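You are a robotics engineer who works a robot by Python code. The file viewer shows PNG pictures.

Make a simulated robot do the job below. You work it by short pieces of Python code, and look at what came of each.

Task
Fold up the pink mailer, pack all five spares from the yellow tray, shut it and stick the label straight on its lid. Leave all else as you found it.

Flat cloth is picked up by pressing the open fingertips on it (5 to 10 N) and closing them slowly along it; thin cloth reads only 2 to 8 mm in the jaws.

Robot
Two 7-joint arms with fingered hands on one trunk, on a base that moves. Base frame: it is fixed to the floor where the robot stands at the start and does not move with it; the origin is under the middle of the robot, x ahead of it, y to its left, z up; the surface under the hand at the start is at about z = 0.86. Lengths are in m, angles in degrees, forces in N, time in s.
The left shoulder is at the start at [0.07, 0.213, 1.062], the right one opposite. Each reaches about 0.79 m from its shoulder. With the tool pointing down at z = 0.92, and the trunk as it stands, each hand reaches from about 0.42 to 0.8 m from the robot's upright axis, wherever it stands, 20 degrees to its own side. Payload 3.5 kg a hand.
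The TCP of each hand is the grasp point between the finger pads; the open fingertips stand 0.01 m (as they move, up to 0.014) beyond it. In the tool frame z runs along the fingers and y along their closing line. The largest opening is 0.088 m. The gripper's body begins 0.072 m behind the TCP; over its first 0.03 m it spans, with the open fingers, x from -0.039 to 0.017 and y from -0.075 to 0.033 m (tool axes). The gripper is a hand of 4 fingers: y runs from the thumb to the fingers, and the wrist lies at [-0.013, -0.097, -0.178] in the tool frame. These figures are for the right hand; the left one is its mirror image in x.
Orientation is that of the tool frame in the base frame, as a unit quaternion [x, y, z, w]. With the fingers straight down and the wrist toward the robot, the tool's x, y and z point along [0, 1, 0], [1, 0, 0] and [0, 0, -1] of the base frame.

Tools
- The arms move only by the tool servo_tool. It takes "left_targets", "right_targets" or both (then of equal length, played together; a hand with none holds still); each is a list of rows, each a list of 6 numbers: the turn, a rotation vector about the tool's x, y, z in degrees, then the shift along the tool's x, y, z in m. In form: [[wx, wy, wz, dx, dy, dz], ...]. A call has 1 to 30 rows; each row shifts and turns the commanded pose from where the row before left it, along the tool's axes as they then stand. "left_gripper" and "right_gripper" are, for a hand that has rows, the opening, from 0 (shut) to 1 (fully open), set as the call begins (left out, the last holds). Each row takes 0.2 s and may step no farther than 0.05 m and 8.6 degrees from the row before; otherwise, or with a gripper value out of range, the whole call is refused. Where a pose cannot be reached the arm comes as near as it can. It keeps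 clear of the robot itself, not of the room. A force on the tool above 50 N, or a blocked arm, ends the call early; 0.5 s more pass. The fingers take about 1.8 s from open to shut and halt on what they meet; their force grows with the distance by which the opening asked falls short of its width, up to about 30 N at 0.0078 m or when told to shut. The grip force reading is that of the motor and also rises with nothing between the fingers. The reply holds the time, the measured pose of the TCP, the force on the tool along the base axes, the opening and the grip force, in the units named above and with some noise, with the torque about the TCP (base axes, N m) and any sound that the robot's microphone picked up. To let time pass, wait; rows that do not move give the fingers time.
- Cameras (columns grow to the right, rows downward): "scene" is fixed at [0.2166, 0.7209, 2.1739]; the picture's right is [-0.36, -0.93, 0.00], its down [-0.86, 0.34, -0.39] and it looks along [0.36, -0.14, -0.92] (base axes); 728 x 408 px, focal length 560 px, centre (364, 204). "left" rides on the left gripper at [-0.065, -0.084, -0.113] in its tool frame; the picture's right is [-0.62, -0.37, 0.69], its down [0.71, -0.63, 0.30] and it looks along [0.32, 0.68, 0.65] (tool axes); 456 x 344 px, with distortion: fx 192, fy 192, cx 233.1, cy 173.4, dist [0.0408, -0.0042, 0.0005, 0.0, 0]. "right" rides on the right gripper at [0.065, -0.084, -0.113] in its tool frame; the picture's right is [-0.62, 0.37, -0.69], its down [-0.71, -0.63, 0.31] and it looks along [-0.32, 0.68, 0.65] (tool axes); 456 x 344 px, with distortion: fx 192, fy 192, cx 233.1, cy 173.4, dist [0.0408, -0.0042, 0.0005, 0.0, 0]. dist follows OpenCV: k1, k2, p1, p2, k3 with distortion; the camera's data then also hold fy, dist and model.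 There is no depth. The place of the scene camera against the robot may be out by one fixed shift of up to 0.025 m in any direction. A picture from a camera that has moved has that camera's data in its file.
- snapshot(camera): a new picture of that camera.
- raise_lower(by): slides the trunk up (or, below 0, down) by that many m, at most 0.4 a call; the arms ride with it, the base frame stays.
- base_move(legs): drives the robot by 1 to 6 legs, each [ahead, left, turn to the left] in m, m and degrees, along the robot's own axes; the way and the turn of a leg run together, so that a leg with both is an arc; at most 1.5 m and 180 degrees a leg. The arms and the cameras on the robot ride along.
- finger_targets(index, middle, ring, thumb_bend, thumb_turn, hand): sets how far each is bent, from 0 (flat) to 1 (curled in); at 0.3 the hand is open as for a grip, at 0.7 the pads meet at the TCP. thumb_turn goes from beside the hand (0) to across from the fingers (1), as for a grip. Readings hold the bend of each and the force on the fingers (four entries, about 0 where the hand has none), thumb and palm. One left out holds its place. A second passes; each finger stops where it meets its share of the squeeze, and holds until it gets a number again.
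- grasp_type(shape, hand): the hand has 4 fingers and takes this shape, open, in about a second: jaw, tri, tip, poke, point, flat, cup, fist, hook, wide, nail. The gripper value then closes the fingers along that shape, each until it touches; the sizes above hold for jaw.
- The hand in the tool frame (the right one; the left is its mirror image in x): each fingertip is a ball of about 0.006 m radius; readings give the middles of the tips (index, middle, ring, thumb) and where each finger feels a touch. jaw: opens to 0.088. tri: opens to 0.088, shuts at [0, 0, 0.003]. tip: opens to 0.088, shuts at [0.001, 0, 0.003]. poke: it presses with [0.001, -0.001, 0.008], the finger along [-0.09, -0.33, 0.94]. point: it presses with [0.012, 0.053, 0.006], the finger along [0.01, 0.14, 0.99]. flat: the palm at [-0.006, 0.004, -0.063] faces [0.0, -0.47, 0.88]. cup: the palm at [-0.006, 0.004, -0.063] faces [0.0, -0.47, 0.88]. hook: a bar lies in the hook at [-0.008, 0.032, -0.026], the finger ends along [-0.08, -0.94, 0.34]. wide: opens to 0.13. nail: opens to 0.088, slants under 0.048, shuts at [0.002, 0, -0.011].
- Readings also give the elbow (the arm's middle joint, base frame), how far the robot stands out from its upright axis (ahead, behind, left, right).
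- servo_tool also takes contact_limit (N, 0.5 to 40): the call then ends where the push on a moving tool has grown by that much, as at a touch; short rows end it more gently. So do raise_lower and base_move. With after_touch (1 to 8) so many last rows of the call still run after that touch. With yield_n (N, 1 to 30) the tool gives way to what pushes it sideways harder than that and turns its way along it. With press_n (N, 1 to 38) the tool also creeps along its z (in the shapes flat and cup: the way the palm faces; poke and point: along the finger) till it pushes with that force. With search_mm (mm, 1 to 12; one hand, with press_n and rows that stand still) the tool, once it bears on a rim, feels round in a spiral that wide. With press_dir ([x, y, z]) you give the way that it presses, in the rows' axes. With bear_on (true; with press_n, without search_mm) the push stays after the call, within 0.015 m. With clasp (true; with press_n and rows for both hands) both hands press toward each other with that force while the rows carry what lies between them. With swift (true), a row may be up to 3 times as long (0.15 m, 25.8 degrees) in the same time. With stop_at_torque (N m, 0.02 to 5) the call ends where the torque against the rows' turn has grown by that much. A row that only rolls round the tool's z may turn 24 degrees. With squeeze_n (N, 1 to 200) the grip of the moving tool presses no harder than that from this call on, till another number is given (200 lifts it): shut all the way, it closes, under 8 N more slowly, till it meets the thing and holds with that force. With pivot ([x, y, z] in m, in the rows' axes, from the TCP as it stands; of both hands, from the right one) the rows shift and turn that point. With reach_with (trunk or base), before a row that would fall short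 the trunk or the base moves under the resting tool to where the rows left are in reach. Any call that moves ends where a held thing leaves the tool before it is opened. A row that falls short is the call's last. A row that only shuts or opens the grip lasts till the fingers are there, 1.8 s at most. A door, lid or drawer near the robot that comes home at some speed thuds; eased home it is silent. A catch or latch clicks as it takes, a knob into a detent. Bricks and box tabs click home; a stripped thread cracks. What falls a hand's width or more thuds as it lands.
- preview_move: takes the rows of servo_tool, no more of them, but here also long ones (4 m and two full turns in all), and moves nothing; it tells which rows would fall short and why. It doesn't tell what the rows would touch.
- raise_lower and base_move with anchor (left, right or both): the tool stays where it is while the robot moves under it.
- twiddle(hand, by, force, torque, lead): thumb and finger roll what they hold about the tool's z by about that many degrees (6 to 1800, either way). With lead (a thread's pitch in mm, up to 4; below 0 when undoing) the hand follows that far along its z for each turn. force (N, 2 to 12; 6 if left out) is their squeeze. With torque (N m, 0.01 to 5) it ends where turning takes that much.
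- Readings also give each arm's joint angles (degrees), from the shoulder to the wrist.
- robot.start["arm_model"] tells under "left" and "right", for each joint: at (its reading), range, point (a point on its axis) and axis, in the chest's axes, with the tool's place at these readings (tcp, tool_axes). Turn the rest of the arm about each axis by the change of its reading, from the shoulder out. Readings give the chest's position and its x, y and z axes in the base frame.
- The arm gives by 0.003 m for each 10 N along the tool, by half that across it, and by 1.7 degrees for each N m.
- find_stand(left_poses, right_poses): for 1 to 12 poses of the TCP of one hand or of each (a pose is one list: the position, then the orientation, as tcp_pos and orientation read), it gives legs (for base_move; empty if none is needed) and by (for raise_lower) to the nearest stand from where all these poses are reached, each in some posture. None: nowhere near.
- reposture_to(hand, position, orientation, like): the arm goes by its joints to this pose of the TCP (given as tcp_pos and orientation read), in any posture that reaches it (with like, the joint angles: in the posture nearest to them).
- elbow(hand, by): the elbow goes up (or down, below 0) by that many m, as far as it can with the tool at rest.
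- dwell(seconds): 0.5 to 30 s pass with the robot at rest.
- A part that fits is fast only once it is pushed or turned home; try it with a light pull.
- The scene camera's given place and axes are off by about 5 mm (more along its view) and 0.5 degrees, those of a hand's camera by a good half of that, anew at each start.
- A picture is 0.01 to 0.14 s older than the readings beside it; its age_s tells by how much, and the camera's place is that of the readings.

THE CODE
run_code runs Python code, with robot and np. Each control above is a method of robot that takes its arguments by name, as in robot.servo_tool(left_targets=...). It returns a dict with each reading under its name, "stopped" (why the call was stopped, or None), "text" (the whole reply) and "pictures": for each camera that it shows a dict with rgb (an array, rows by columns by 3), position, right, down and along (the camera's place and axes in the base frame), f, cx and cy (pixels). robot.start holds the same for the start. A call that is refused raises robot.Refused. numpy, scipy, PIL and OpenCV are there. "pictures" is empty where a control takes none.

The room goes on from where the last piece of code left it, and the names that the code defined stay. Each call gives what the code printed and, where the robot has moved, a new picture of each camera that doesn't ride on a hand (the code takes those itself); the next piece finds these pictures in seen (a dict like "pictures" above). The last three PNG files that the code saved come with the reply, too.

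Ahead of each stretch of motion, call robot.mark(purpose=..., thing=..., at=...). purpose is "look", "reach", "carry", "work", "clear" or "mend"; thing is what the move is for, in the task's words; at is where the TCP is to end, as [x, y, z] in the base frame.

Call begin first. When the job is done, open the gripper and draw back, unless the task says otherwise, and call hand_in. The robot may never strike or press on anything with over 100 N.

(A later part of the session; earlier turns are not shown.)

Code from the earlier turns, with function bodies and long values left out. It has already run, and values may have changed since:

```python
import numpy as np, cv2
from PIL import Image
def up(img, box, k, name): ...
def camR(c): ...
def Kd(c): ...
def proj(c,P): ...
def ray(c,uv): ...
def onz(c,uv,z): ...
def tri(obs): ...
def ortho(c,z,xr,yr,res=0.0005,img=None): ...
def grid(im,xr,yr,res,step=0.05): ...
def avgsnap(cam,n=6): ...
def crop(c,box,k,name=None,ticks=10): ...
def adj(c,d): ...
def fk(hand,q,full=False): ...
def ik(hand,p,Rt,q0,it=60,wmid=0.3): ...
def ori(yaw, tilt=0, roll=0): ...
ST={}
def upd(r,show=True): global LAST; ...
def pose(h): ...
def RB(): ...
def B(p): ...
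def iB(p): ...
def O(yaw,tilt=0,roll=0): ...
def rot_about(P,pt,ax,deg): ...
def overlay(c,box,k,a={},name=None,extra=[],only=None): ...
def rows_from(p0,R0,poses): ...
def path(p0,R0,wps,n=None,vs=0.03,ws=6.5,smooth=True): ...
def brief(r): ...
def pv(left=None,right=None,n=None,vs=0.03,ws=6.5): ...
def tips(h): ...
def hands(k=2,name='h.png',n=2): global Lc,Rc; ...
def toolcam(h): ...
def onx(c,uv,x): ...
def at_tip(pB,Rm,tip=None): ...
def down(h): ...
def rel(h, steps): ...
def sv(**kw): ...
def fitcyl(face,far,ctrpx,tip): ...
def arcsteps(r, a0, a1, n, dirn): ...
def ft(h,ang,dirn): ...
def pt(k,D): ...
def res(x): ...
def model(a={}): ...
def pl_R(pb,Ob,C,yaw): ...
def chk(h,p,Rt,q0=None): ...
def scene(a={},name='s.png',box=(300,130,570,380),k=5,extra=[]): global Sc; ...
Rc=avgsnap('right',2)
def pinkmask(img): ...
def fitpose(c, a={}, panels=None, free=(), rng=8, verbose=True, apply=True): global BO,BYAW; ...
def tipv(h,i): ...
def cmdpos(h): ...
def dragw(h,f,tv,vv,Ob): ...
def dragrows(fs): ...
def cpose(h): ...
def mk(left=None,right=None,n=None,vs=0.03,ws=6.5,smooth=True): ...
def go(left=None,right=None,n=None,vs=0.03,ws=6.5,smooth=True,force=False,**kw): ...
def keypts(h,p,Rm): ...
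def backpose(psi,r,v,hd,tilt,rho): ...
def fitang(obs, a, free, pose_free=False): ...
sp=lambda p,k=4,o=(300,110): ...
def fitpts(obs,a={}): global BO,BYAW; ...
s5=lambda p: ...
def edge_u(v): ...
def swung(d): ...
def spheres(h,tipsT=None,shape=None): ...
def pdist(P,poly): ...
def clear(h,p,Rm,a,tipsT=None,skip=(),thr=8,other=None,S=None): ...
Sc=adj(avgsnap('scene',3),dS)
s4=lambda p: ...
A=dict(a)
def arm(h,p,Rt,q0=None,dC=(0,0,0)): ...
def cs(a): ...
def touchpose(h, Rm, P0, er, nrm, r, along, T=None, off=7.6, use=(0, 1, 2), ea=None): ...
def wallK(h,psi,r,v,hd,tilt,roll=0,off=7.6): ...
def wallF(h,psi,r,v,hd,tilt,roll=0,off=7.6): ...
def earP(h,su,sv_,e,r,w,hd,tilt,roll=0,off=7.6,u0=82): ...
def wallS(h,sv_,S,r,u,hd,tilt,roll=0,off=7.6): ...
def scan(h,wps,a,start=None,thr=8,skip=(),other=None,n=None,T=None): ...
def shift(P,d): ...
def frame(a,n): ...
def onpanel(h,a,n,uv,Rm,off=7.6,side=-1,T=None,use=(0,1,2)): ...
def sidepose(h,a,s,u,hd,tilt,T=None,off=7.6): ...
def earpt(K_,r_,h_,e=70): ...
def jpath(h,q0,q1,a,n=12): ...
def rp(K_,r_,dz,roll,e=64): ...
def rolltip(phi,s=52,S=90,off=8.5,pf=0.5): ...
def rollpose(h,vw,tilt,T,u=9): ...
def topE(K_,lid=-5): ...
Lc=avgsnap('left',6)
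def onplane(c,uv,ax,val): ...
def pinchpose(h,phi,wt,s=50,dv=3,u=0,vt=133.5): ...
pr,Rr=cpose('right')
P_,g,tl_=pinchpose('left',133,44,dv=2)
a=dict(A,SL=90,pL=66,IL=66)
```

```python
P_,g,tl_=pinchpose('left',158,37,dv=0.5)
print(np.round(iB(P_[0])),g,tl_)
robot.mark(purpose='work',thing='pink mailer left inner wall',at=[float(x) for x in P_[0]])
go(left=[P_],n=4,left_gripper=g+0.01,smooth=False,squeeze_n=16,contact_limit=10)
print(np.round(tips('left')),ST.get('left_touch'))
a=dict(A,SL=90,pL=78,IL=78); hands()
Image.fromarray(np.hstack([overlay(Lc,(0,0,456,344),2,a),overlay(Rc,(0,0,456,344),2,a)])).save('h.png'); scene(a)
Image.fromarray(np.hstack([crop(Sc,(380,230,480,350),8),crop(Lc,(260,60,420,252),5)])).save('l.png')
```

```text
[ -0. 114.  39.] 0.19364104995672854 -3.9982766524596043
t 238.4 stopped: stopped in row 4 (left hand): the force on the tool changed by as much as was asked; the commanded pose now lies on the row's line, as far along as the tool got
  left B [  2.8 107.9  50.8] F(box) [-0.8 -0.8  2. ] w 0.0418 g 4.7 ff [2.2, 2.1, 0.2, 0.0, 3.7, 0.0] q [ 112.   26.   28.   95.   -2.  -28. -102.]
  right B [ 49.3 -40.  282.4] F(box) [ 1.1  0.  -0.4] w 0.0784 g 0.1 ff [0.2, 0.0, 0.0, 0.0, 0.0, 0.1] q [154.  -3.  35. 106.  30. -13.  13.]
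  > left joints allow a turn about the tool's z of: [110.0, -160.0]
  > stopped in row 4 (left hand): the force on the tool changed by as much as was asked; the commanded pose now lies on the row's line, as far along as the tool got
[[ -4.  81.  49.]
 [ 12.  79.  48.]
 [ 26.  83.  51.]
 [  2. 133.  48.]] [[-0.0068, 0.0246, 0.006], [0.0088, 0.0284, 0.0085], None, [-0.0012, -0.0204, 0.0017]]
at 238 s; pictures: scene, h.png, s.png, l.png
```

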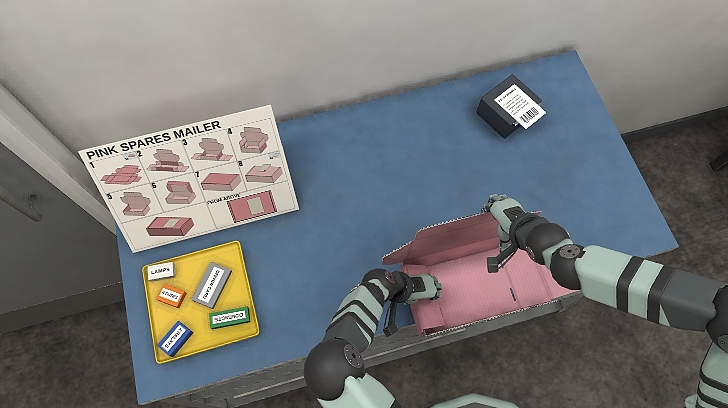

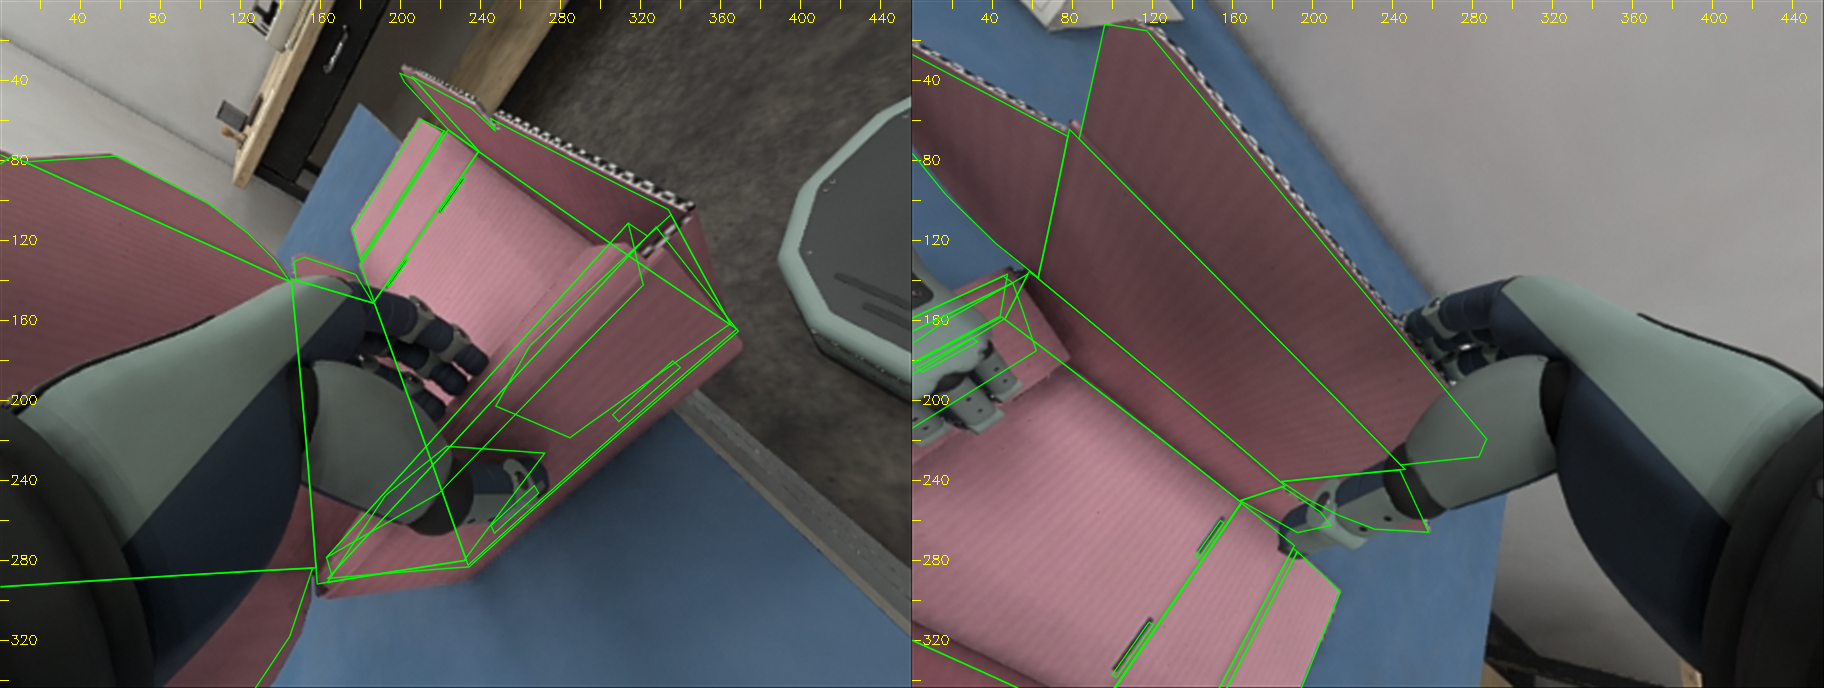

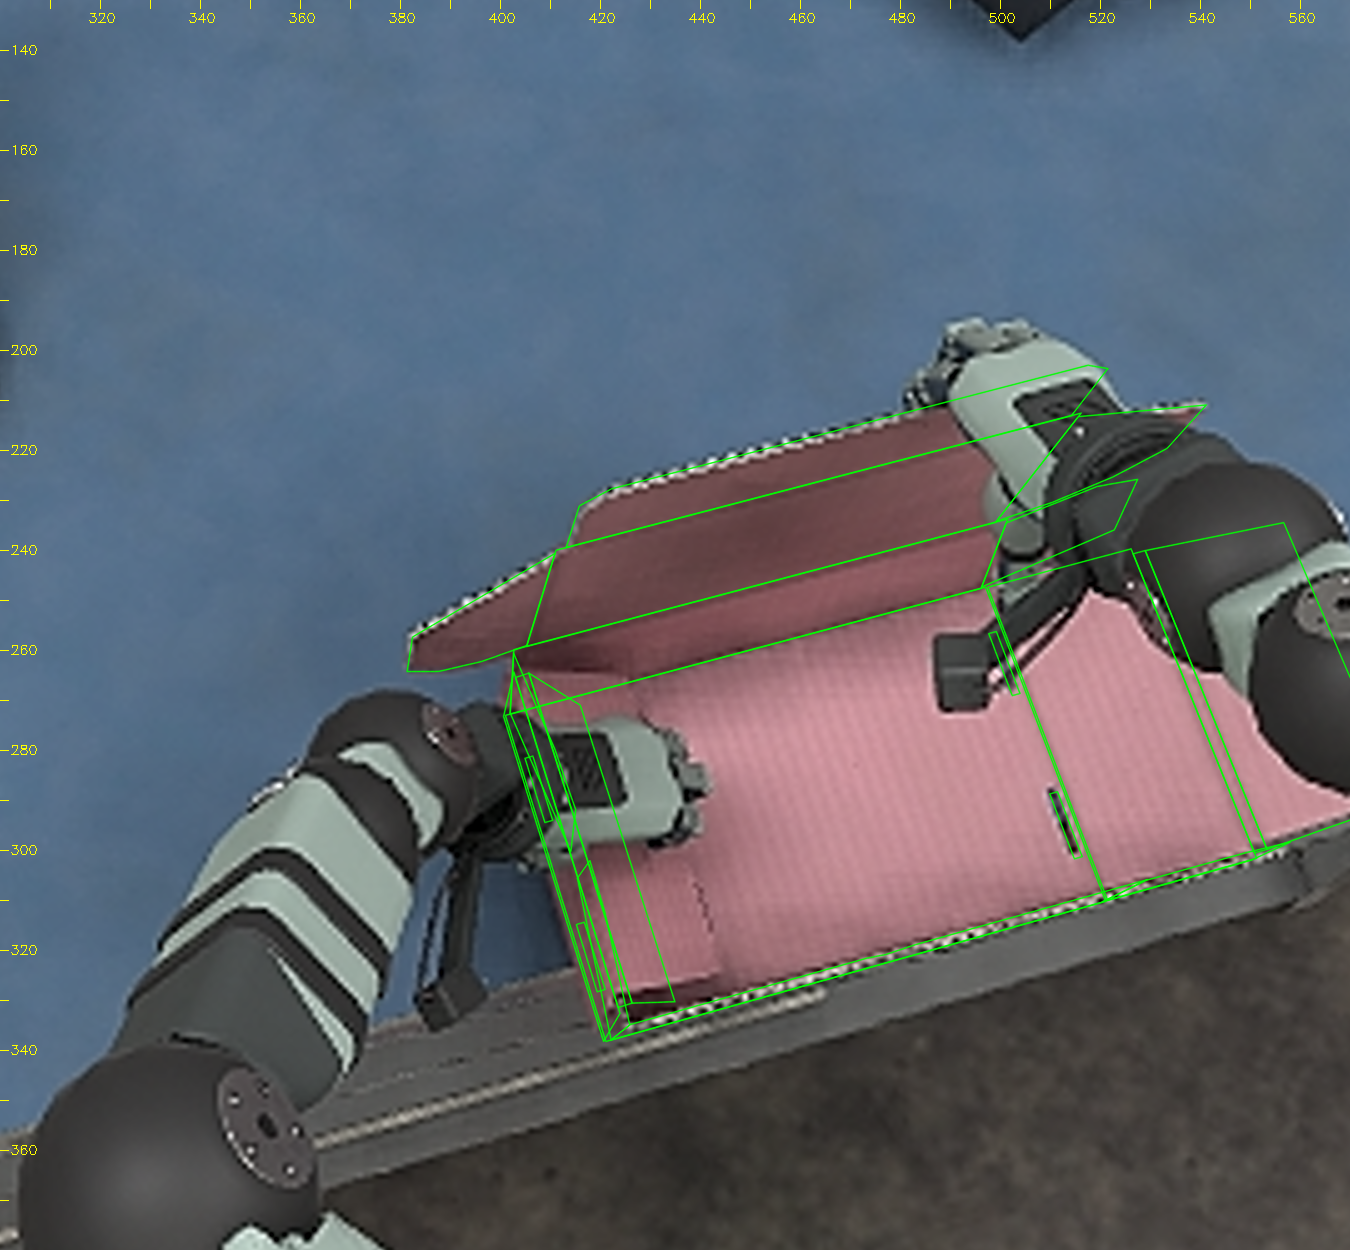

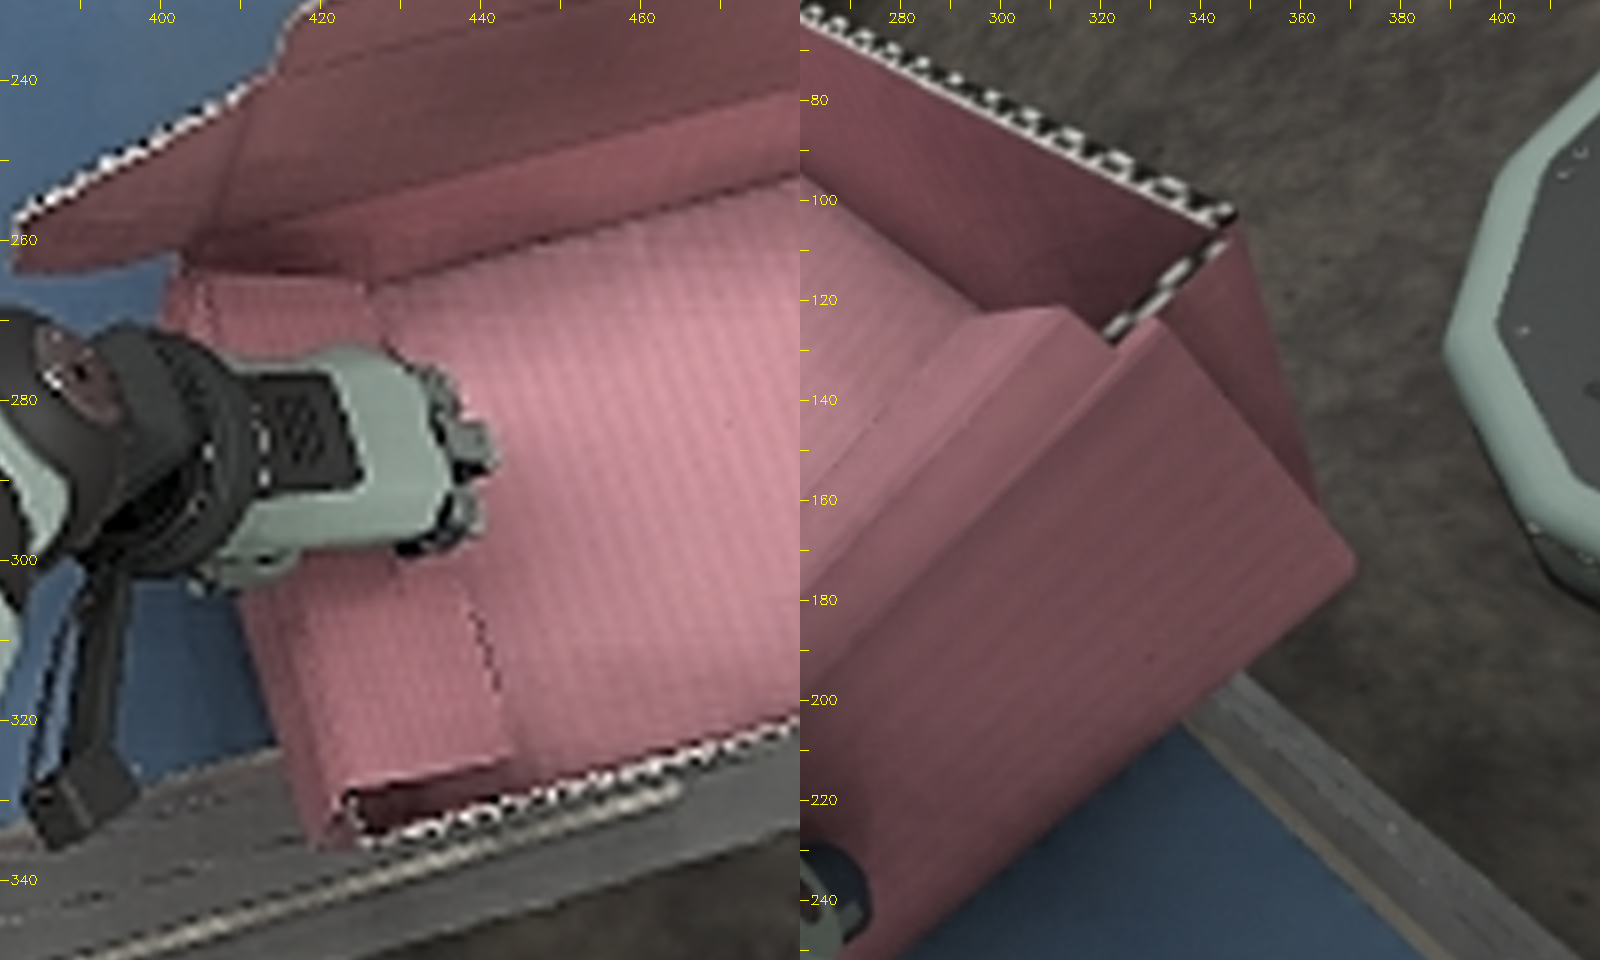

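```python
print(ST['left_bend'],ST['left_fingertips'])
robot.mark(purpose='work',thing='pink mailer left inner wall',at=[float(x) for x in pose('left')[0]])
r=upd(robot.finger_targets(index=0.68,middle=0.68,ring=0.68,hand='left'),False); brief(r)
print(np.round(tips('left')),ST['left_bend'],ST['left_fingertips'],ST.get('left_touch'))
a=dict(A,SL=90,pL=78,IL=78); hands()
Image.fromarray(np.hstack([overlay(Lc,(0,0,456,344),2,a),overlay(Rc,(0,0,456,344),2,a)])).save('h.png'); scene(a)
Image.fromarray(np.hstack([crop(Sc,(380,230,480,350),8),crop(Lc,(260,60,420,252),5)])).save('l.png')
```

```text
[0.51, 0.49, 0.53, 0.52, 1.0] [[-0.0065, 0.0273, 0.0019], [0.0097, 0.0289, 0.0031], [0.0232, 0.0249, 0.0002], [-0.0011, -0.0247, 0.0023]]
t 239.3 stopped: None
  left B [  1.  107.6  52. ] F(box) [-2.5 -1.1  4.6] w 0.0364 g 5.9 ff [1.0, 0.7, 5.9, 0.0, 4.6, 0.0] q [ 112.   26.   28.   95.   -2.  -28. -102.]
  right B [ 48.6 -42.6 282.4] F(box) [-0.2 -0.2  0.4] w 0.0784 g 0.1 ff [0.2, 0.0, 0.1, 0.0, 0.1, 0.0] q [154.  -3.  35. 106.  30. -13.  13.]
[[ -5.  82.  49.]
 [ 10.  81.  47.]
 [ 27.  85.  49.]
 [  2. 135.  50.]] [0.53, 0.51, 0.54, 0.51, 1.0] [[-0.0053, 0.0253, 0.0036], [0.0096, 0.0261, 0.005], [0.0258, 0.0218, 0.0034], [0.0007, -0.027, 0.0017]] [[-0.0055, 0.0205, 0.0076], [0.0103, 0.022, 0.009], [0.0288, 0.0212, 0.0075], [0.0002, -0.0223, 0.002]]
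at 239 s; pictures: scene, h.png, s.png, l.png
```

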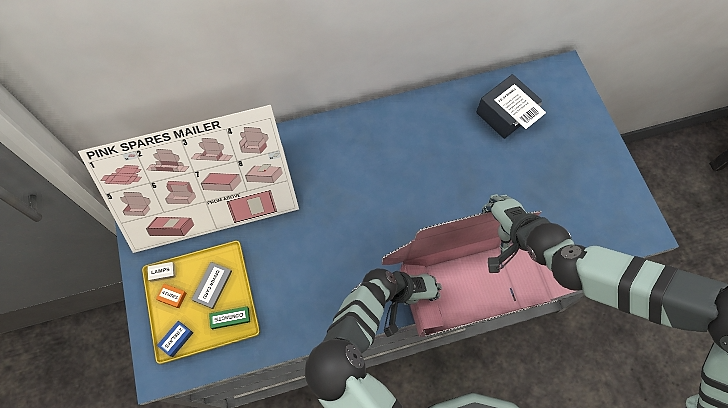

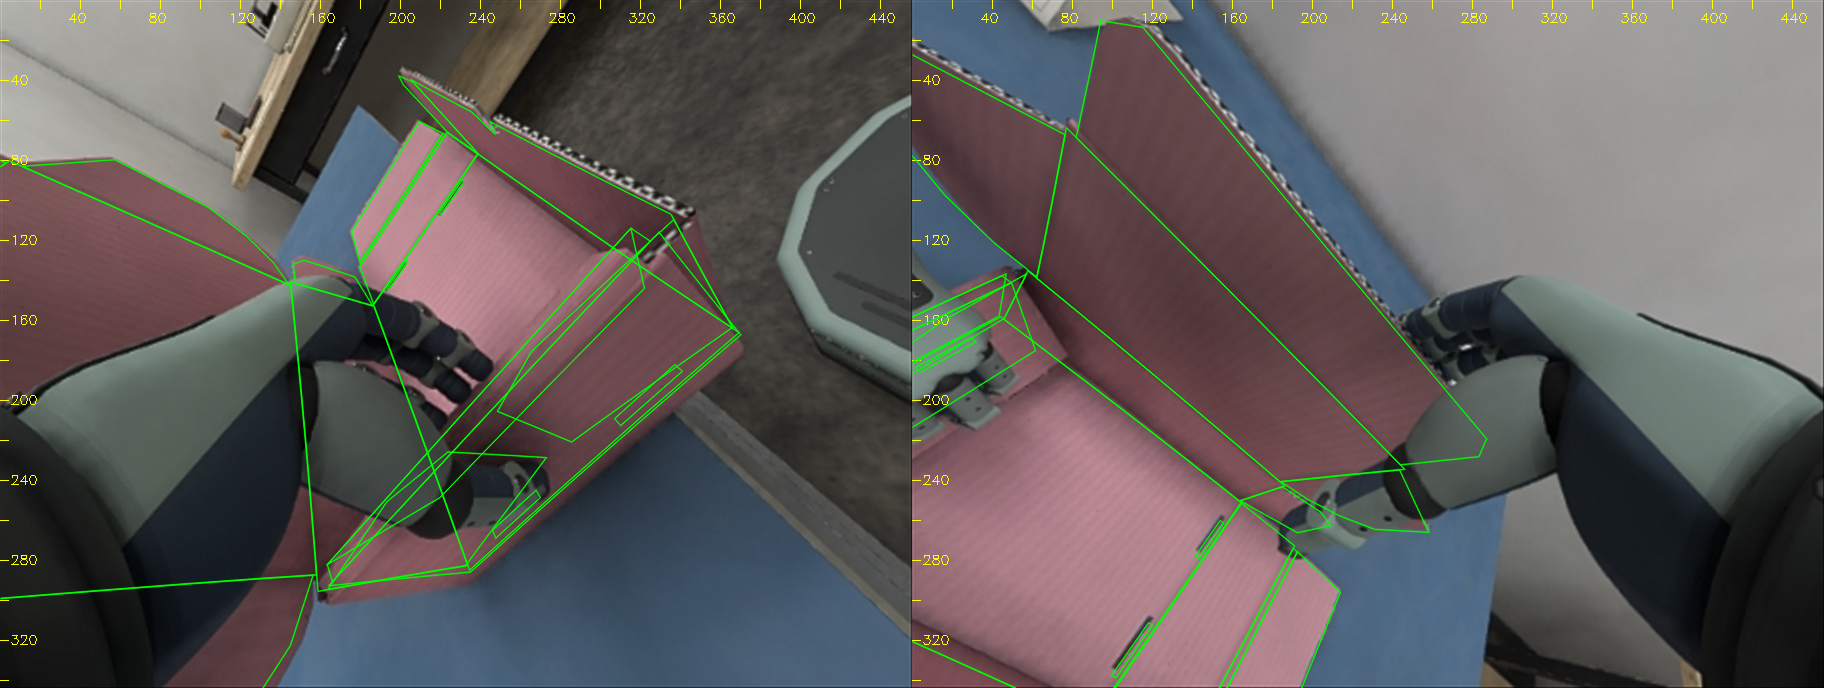

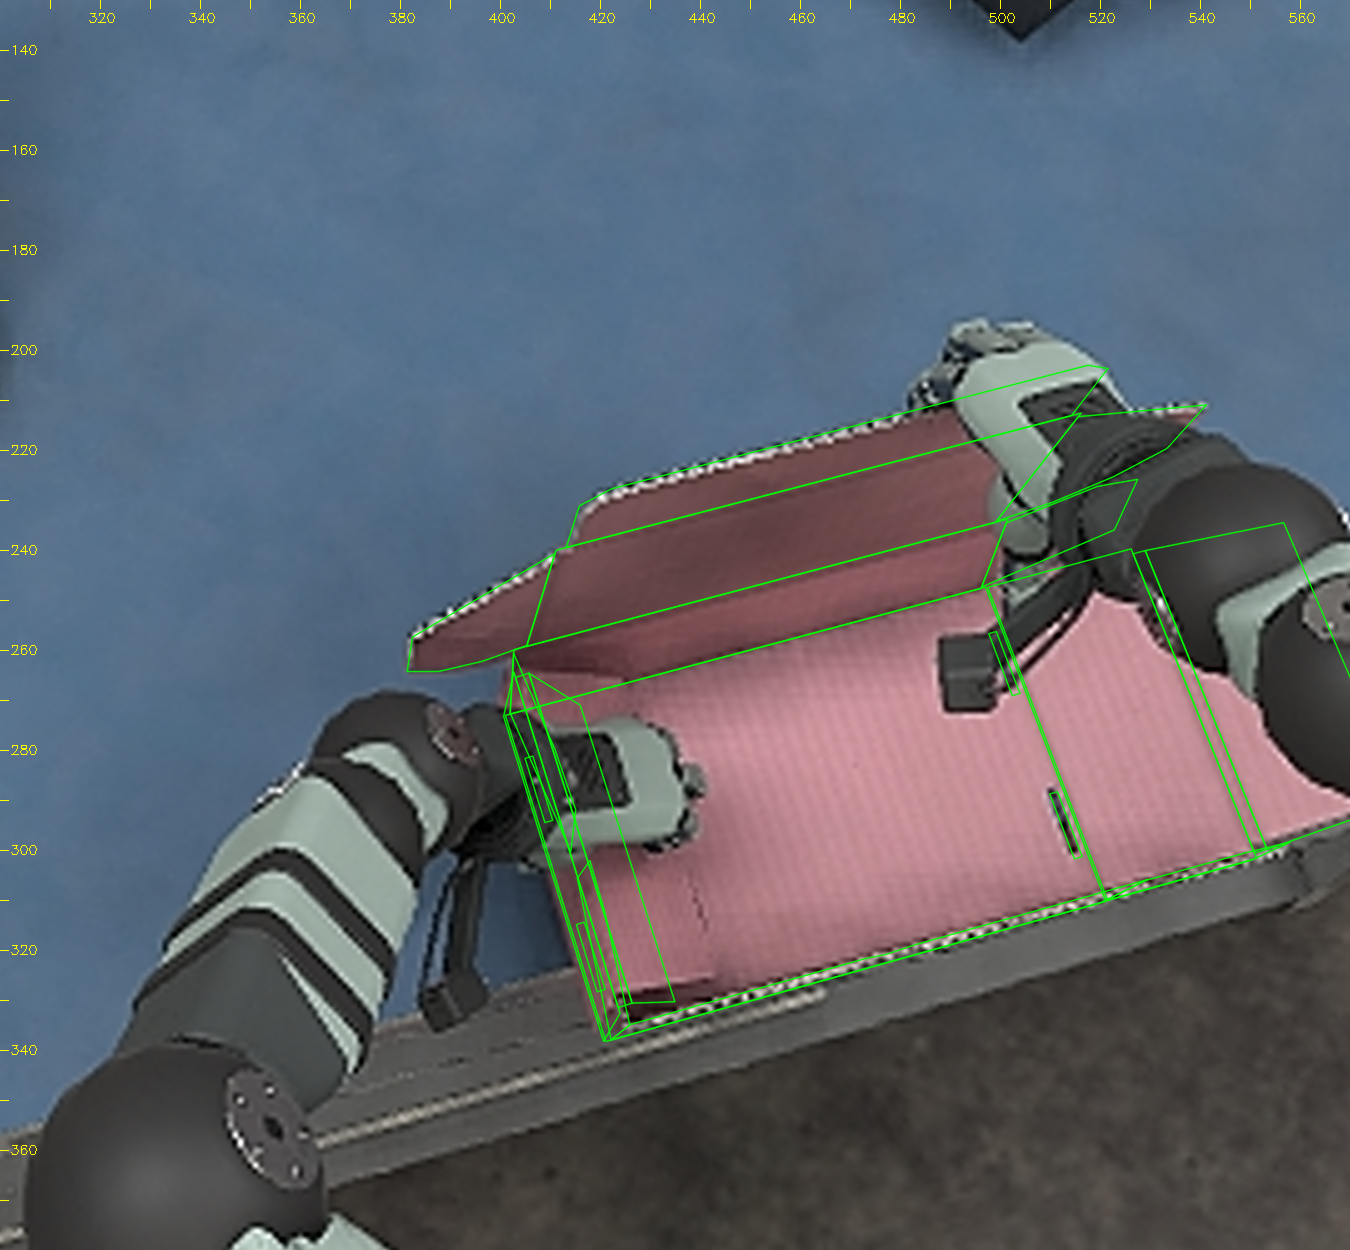

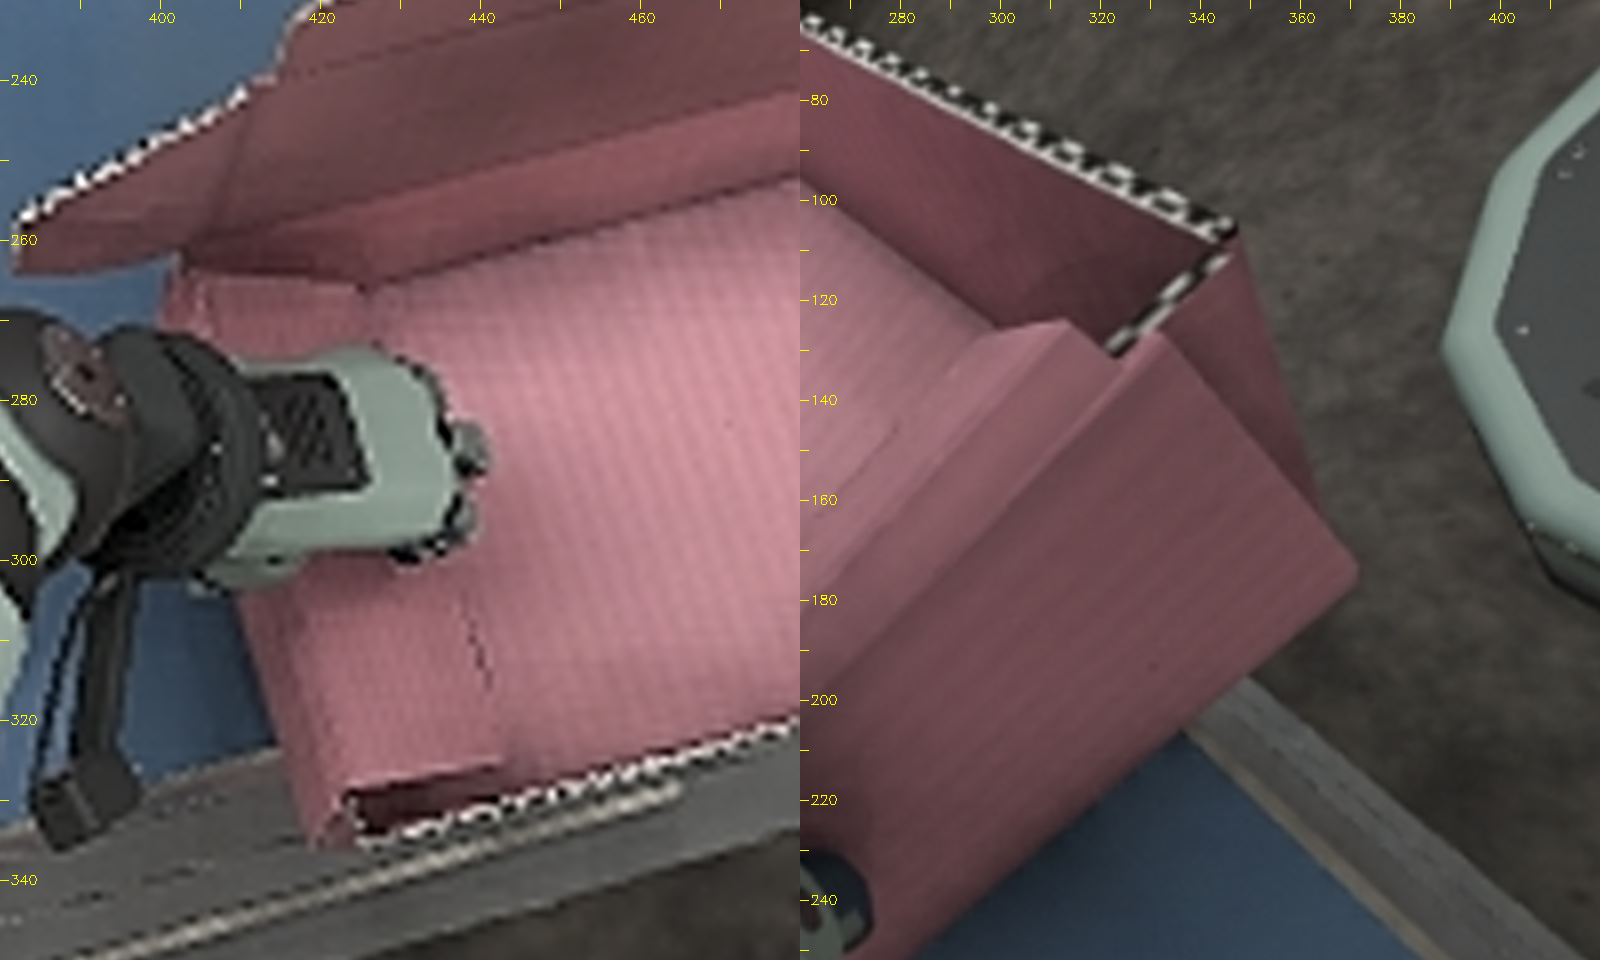

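```python
P_,g,tl_=pinchpose('left',156,39,dv=0.5)
P_=(P_[0],O(-90,0)); print(np.round(iB(P_[0])),g,tl_)
robot.mark(purpose='work',thing='pink mailer left inner wall',at=[float(x) for x in P_[0]])
go(left=[P_],n=5,left_gripper=g,smooth=False,squeeze_n=200,contact_limit=16)
print(np.round(tips('left')),ST['left_bend'],ST.get('left_touch'))
a=dict(A,SL=90,pL=78,IL=78); hands()
Image.fromarray(np.hstack([overlay(Lc,(0,0,456,344),2,a),overlay(Rc,(0,0,456,344),2,a)])).save('h.png'); scene(a)
Image.fromarray(np.hstack([crop(Sc,(380,230,480,350),8),crop(Lc,(260,60,420,252),5)])).save('l.png')
```

```text
[  0. 113.  40.] 0.20531513038835028 -5.1873205116749235
t 241.1 stopped: stopped in row 5 (left hand): the force on the tool changed by as much as was asked; the commanded pose now lies on the row's line, as far along as the tool got
  left B [  3.7 108.7  49.9] F(box) [0.  0.6 2.9] w 0.032 g 12.7 ff [4.6, 4.5, 1.1, 0.1, 11.7, 0.0] q [ 112.   26.   27.   95.   -2.  -28. -102.]
  right B [ 48.9 -42.3 282.2] F(box) [ 0.4  1.3 -0.5] w 0.0784 g 0.0 ff [0.2, 0.0, 0.0, 0.0, 0.1, 0.1] q [154.  -3.  35. 106.  30. -13.  13.]
  > left joints allow a turn about the tool's z of: [120.0, -160.0]
  > stopped in row 5 (left hand): the force on the tool changed by as much as was asked; the commanded pose now lies on the row's line, as far along as the tool got
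[[ -1.  89.  48.]
 [ 12.  86.  47.]
 [ 26.  90.  50.]
 [  4. 132.  48.]] [0.58, 0.56, 0.59, 0.55, 1.0] [[-0.0062, 0.0173, 0.0052], [0.011, 0.0201, 0.0086], [0.0244, 0.0164, 0.005], [-0.0007, -0.0193, 0.0021]]
at 241 s; pictures: scene, h.png, s.png, l.png
```

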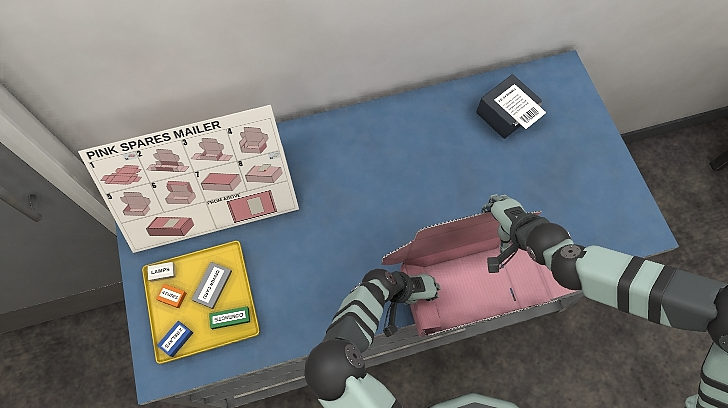

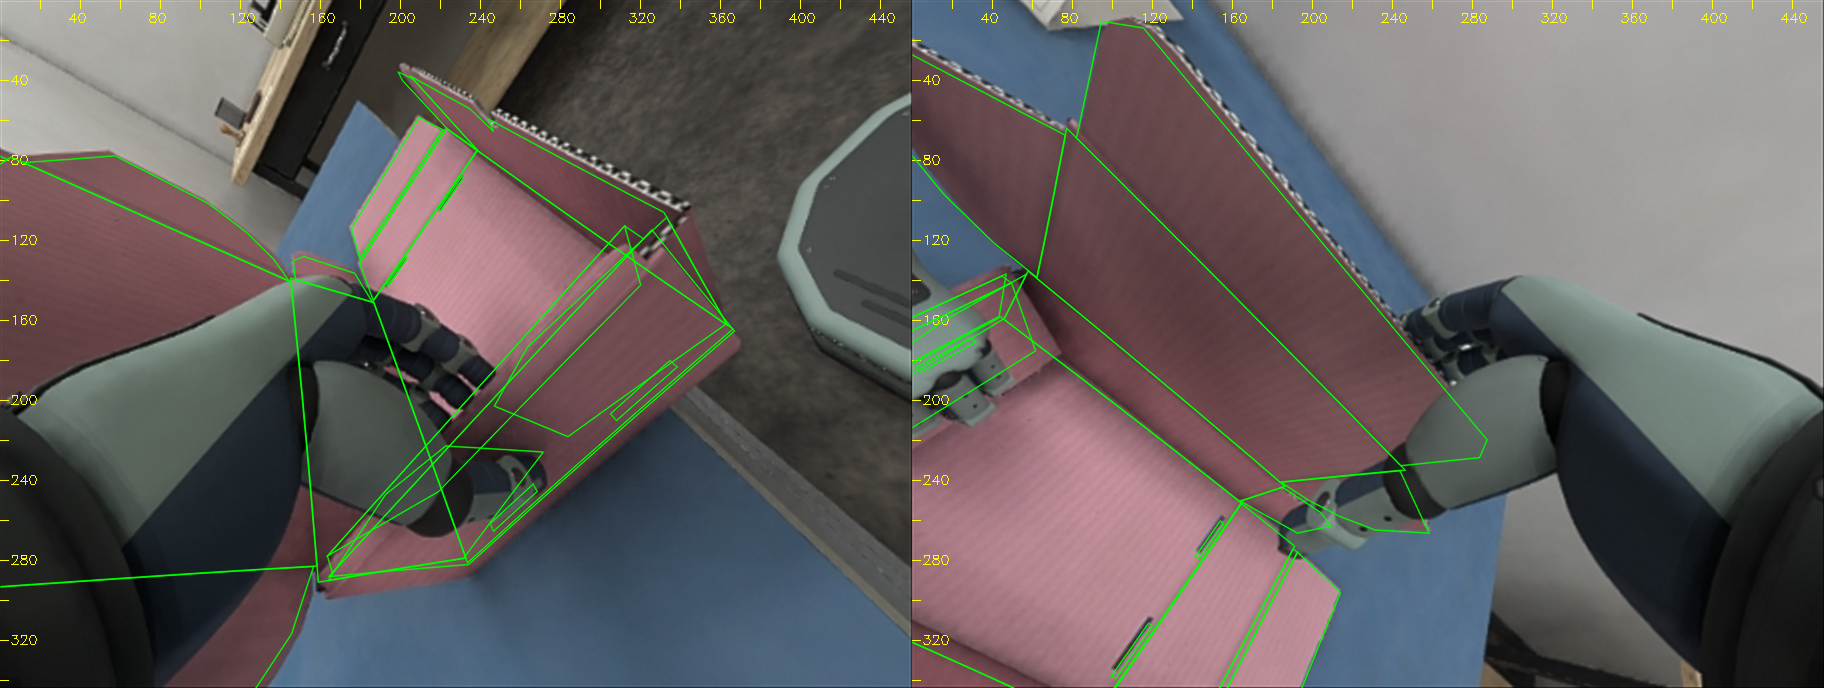

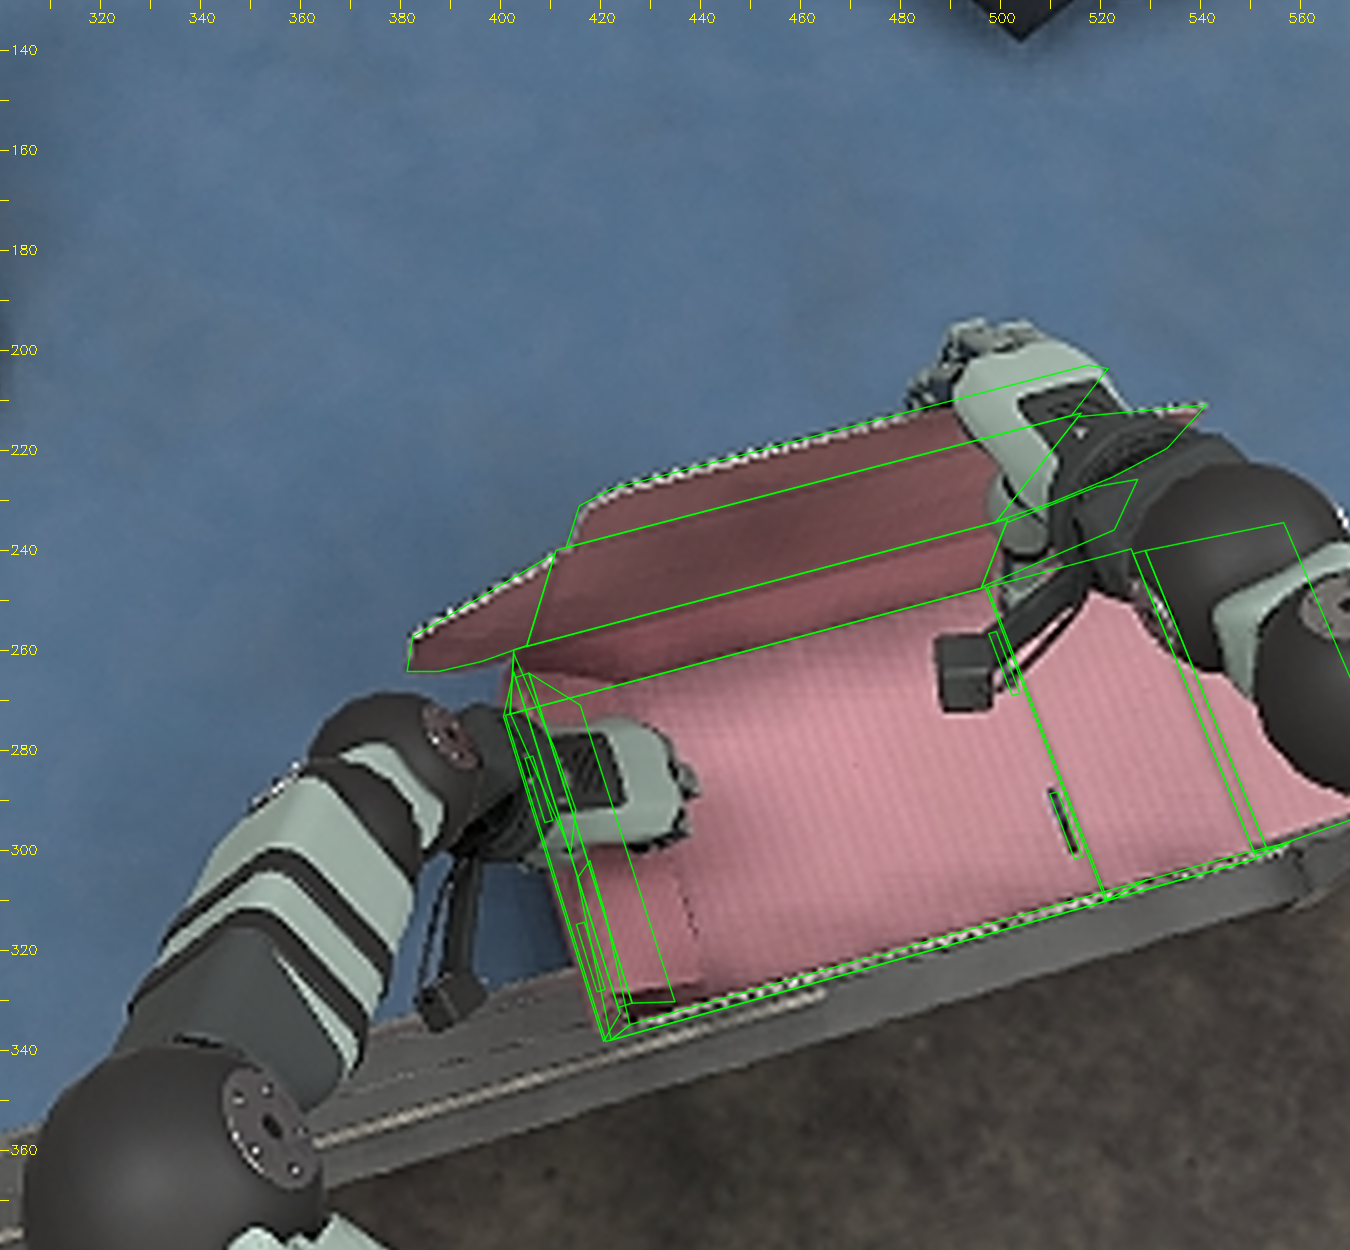

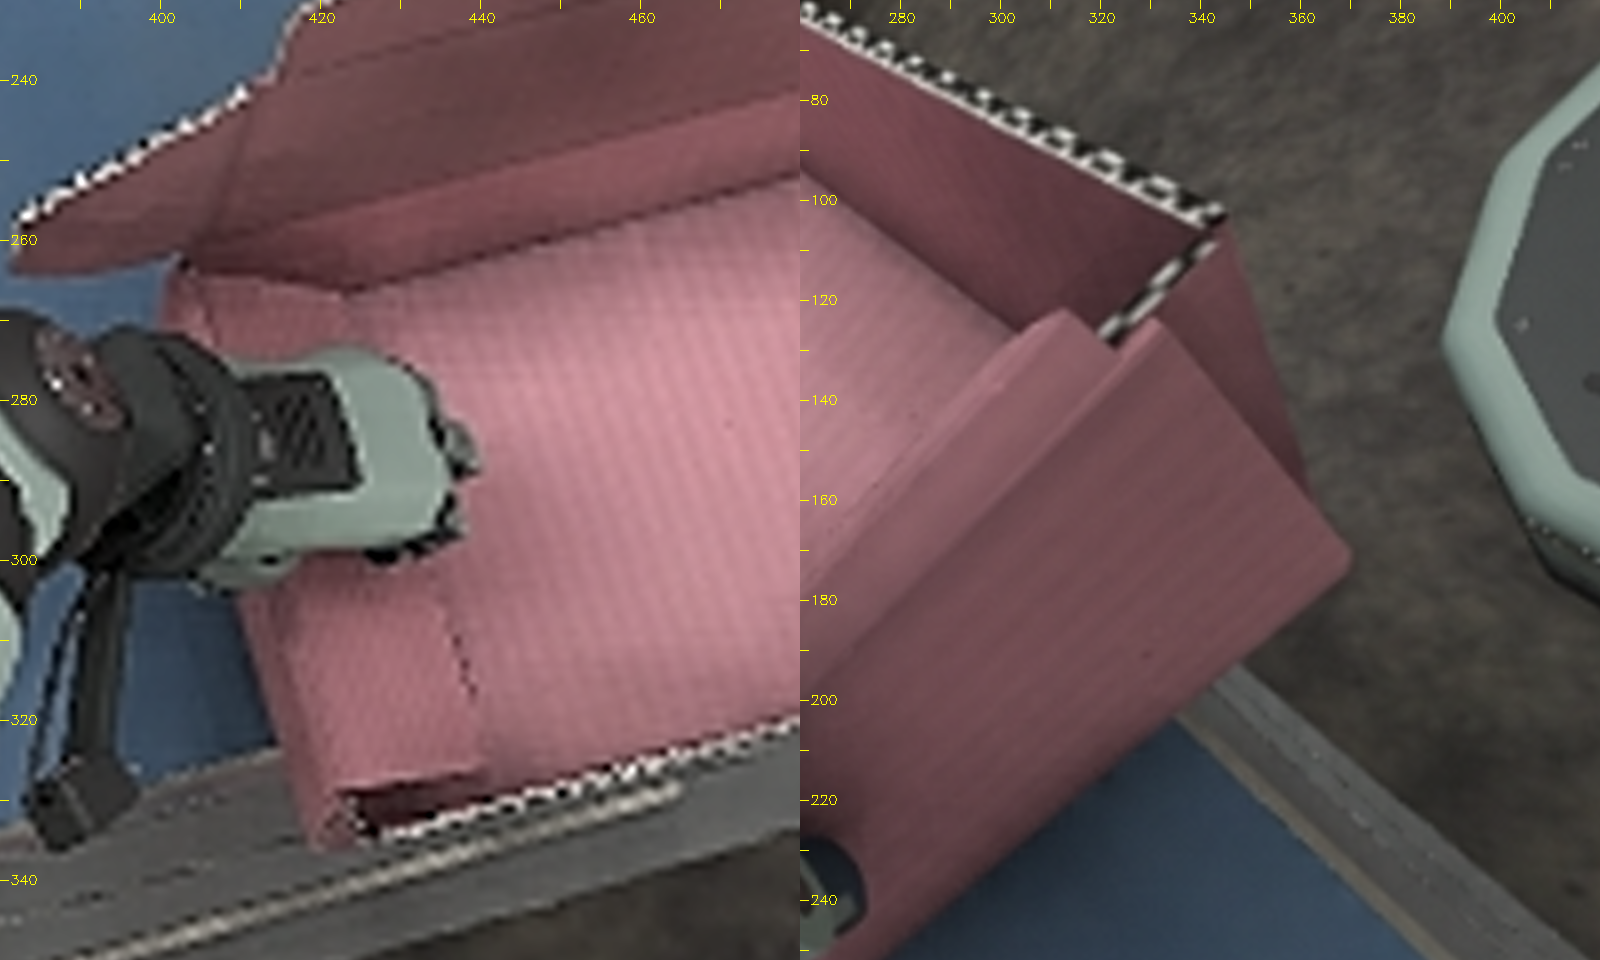

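```python
Lc=avgsnap('left',8); Rc=avgsnap('right',8)
Image.fromarray(np.hstack([crop(Lc,(285,90,380,185),10),crop(Lc,(130,255,225,350),10)])).save('l.png')
Image.fromarray(crop(Rc,(0,110,110,220),9)).save('r.png')
print(iB(cmdpos('left')),iB(pose('left')[0]))
```

```text
[  1.8984 108.5732  49.8244] [  3.7161 108.7051  49.9   ]
at 241 s; pictures: scene, l.png, r.png
```

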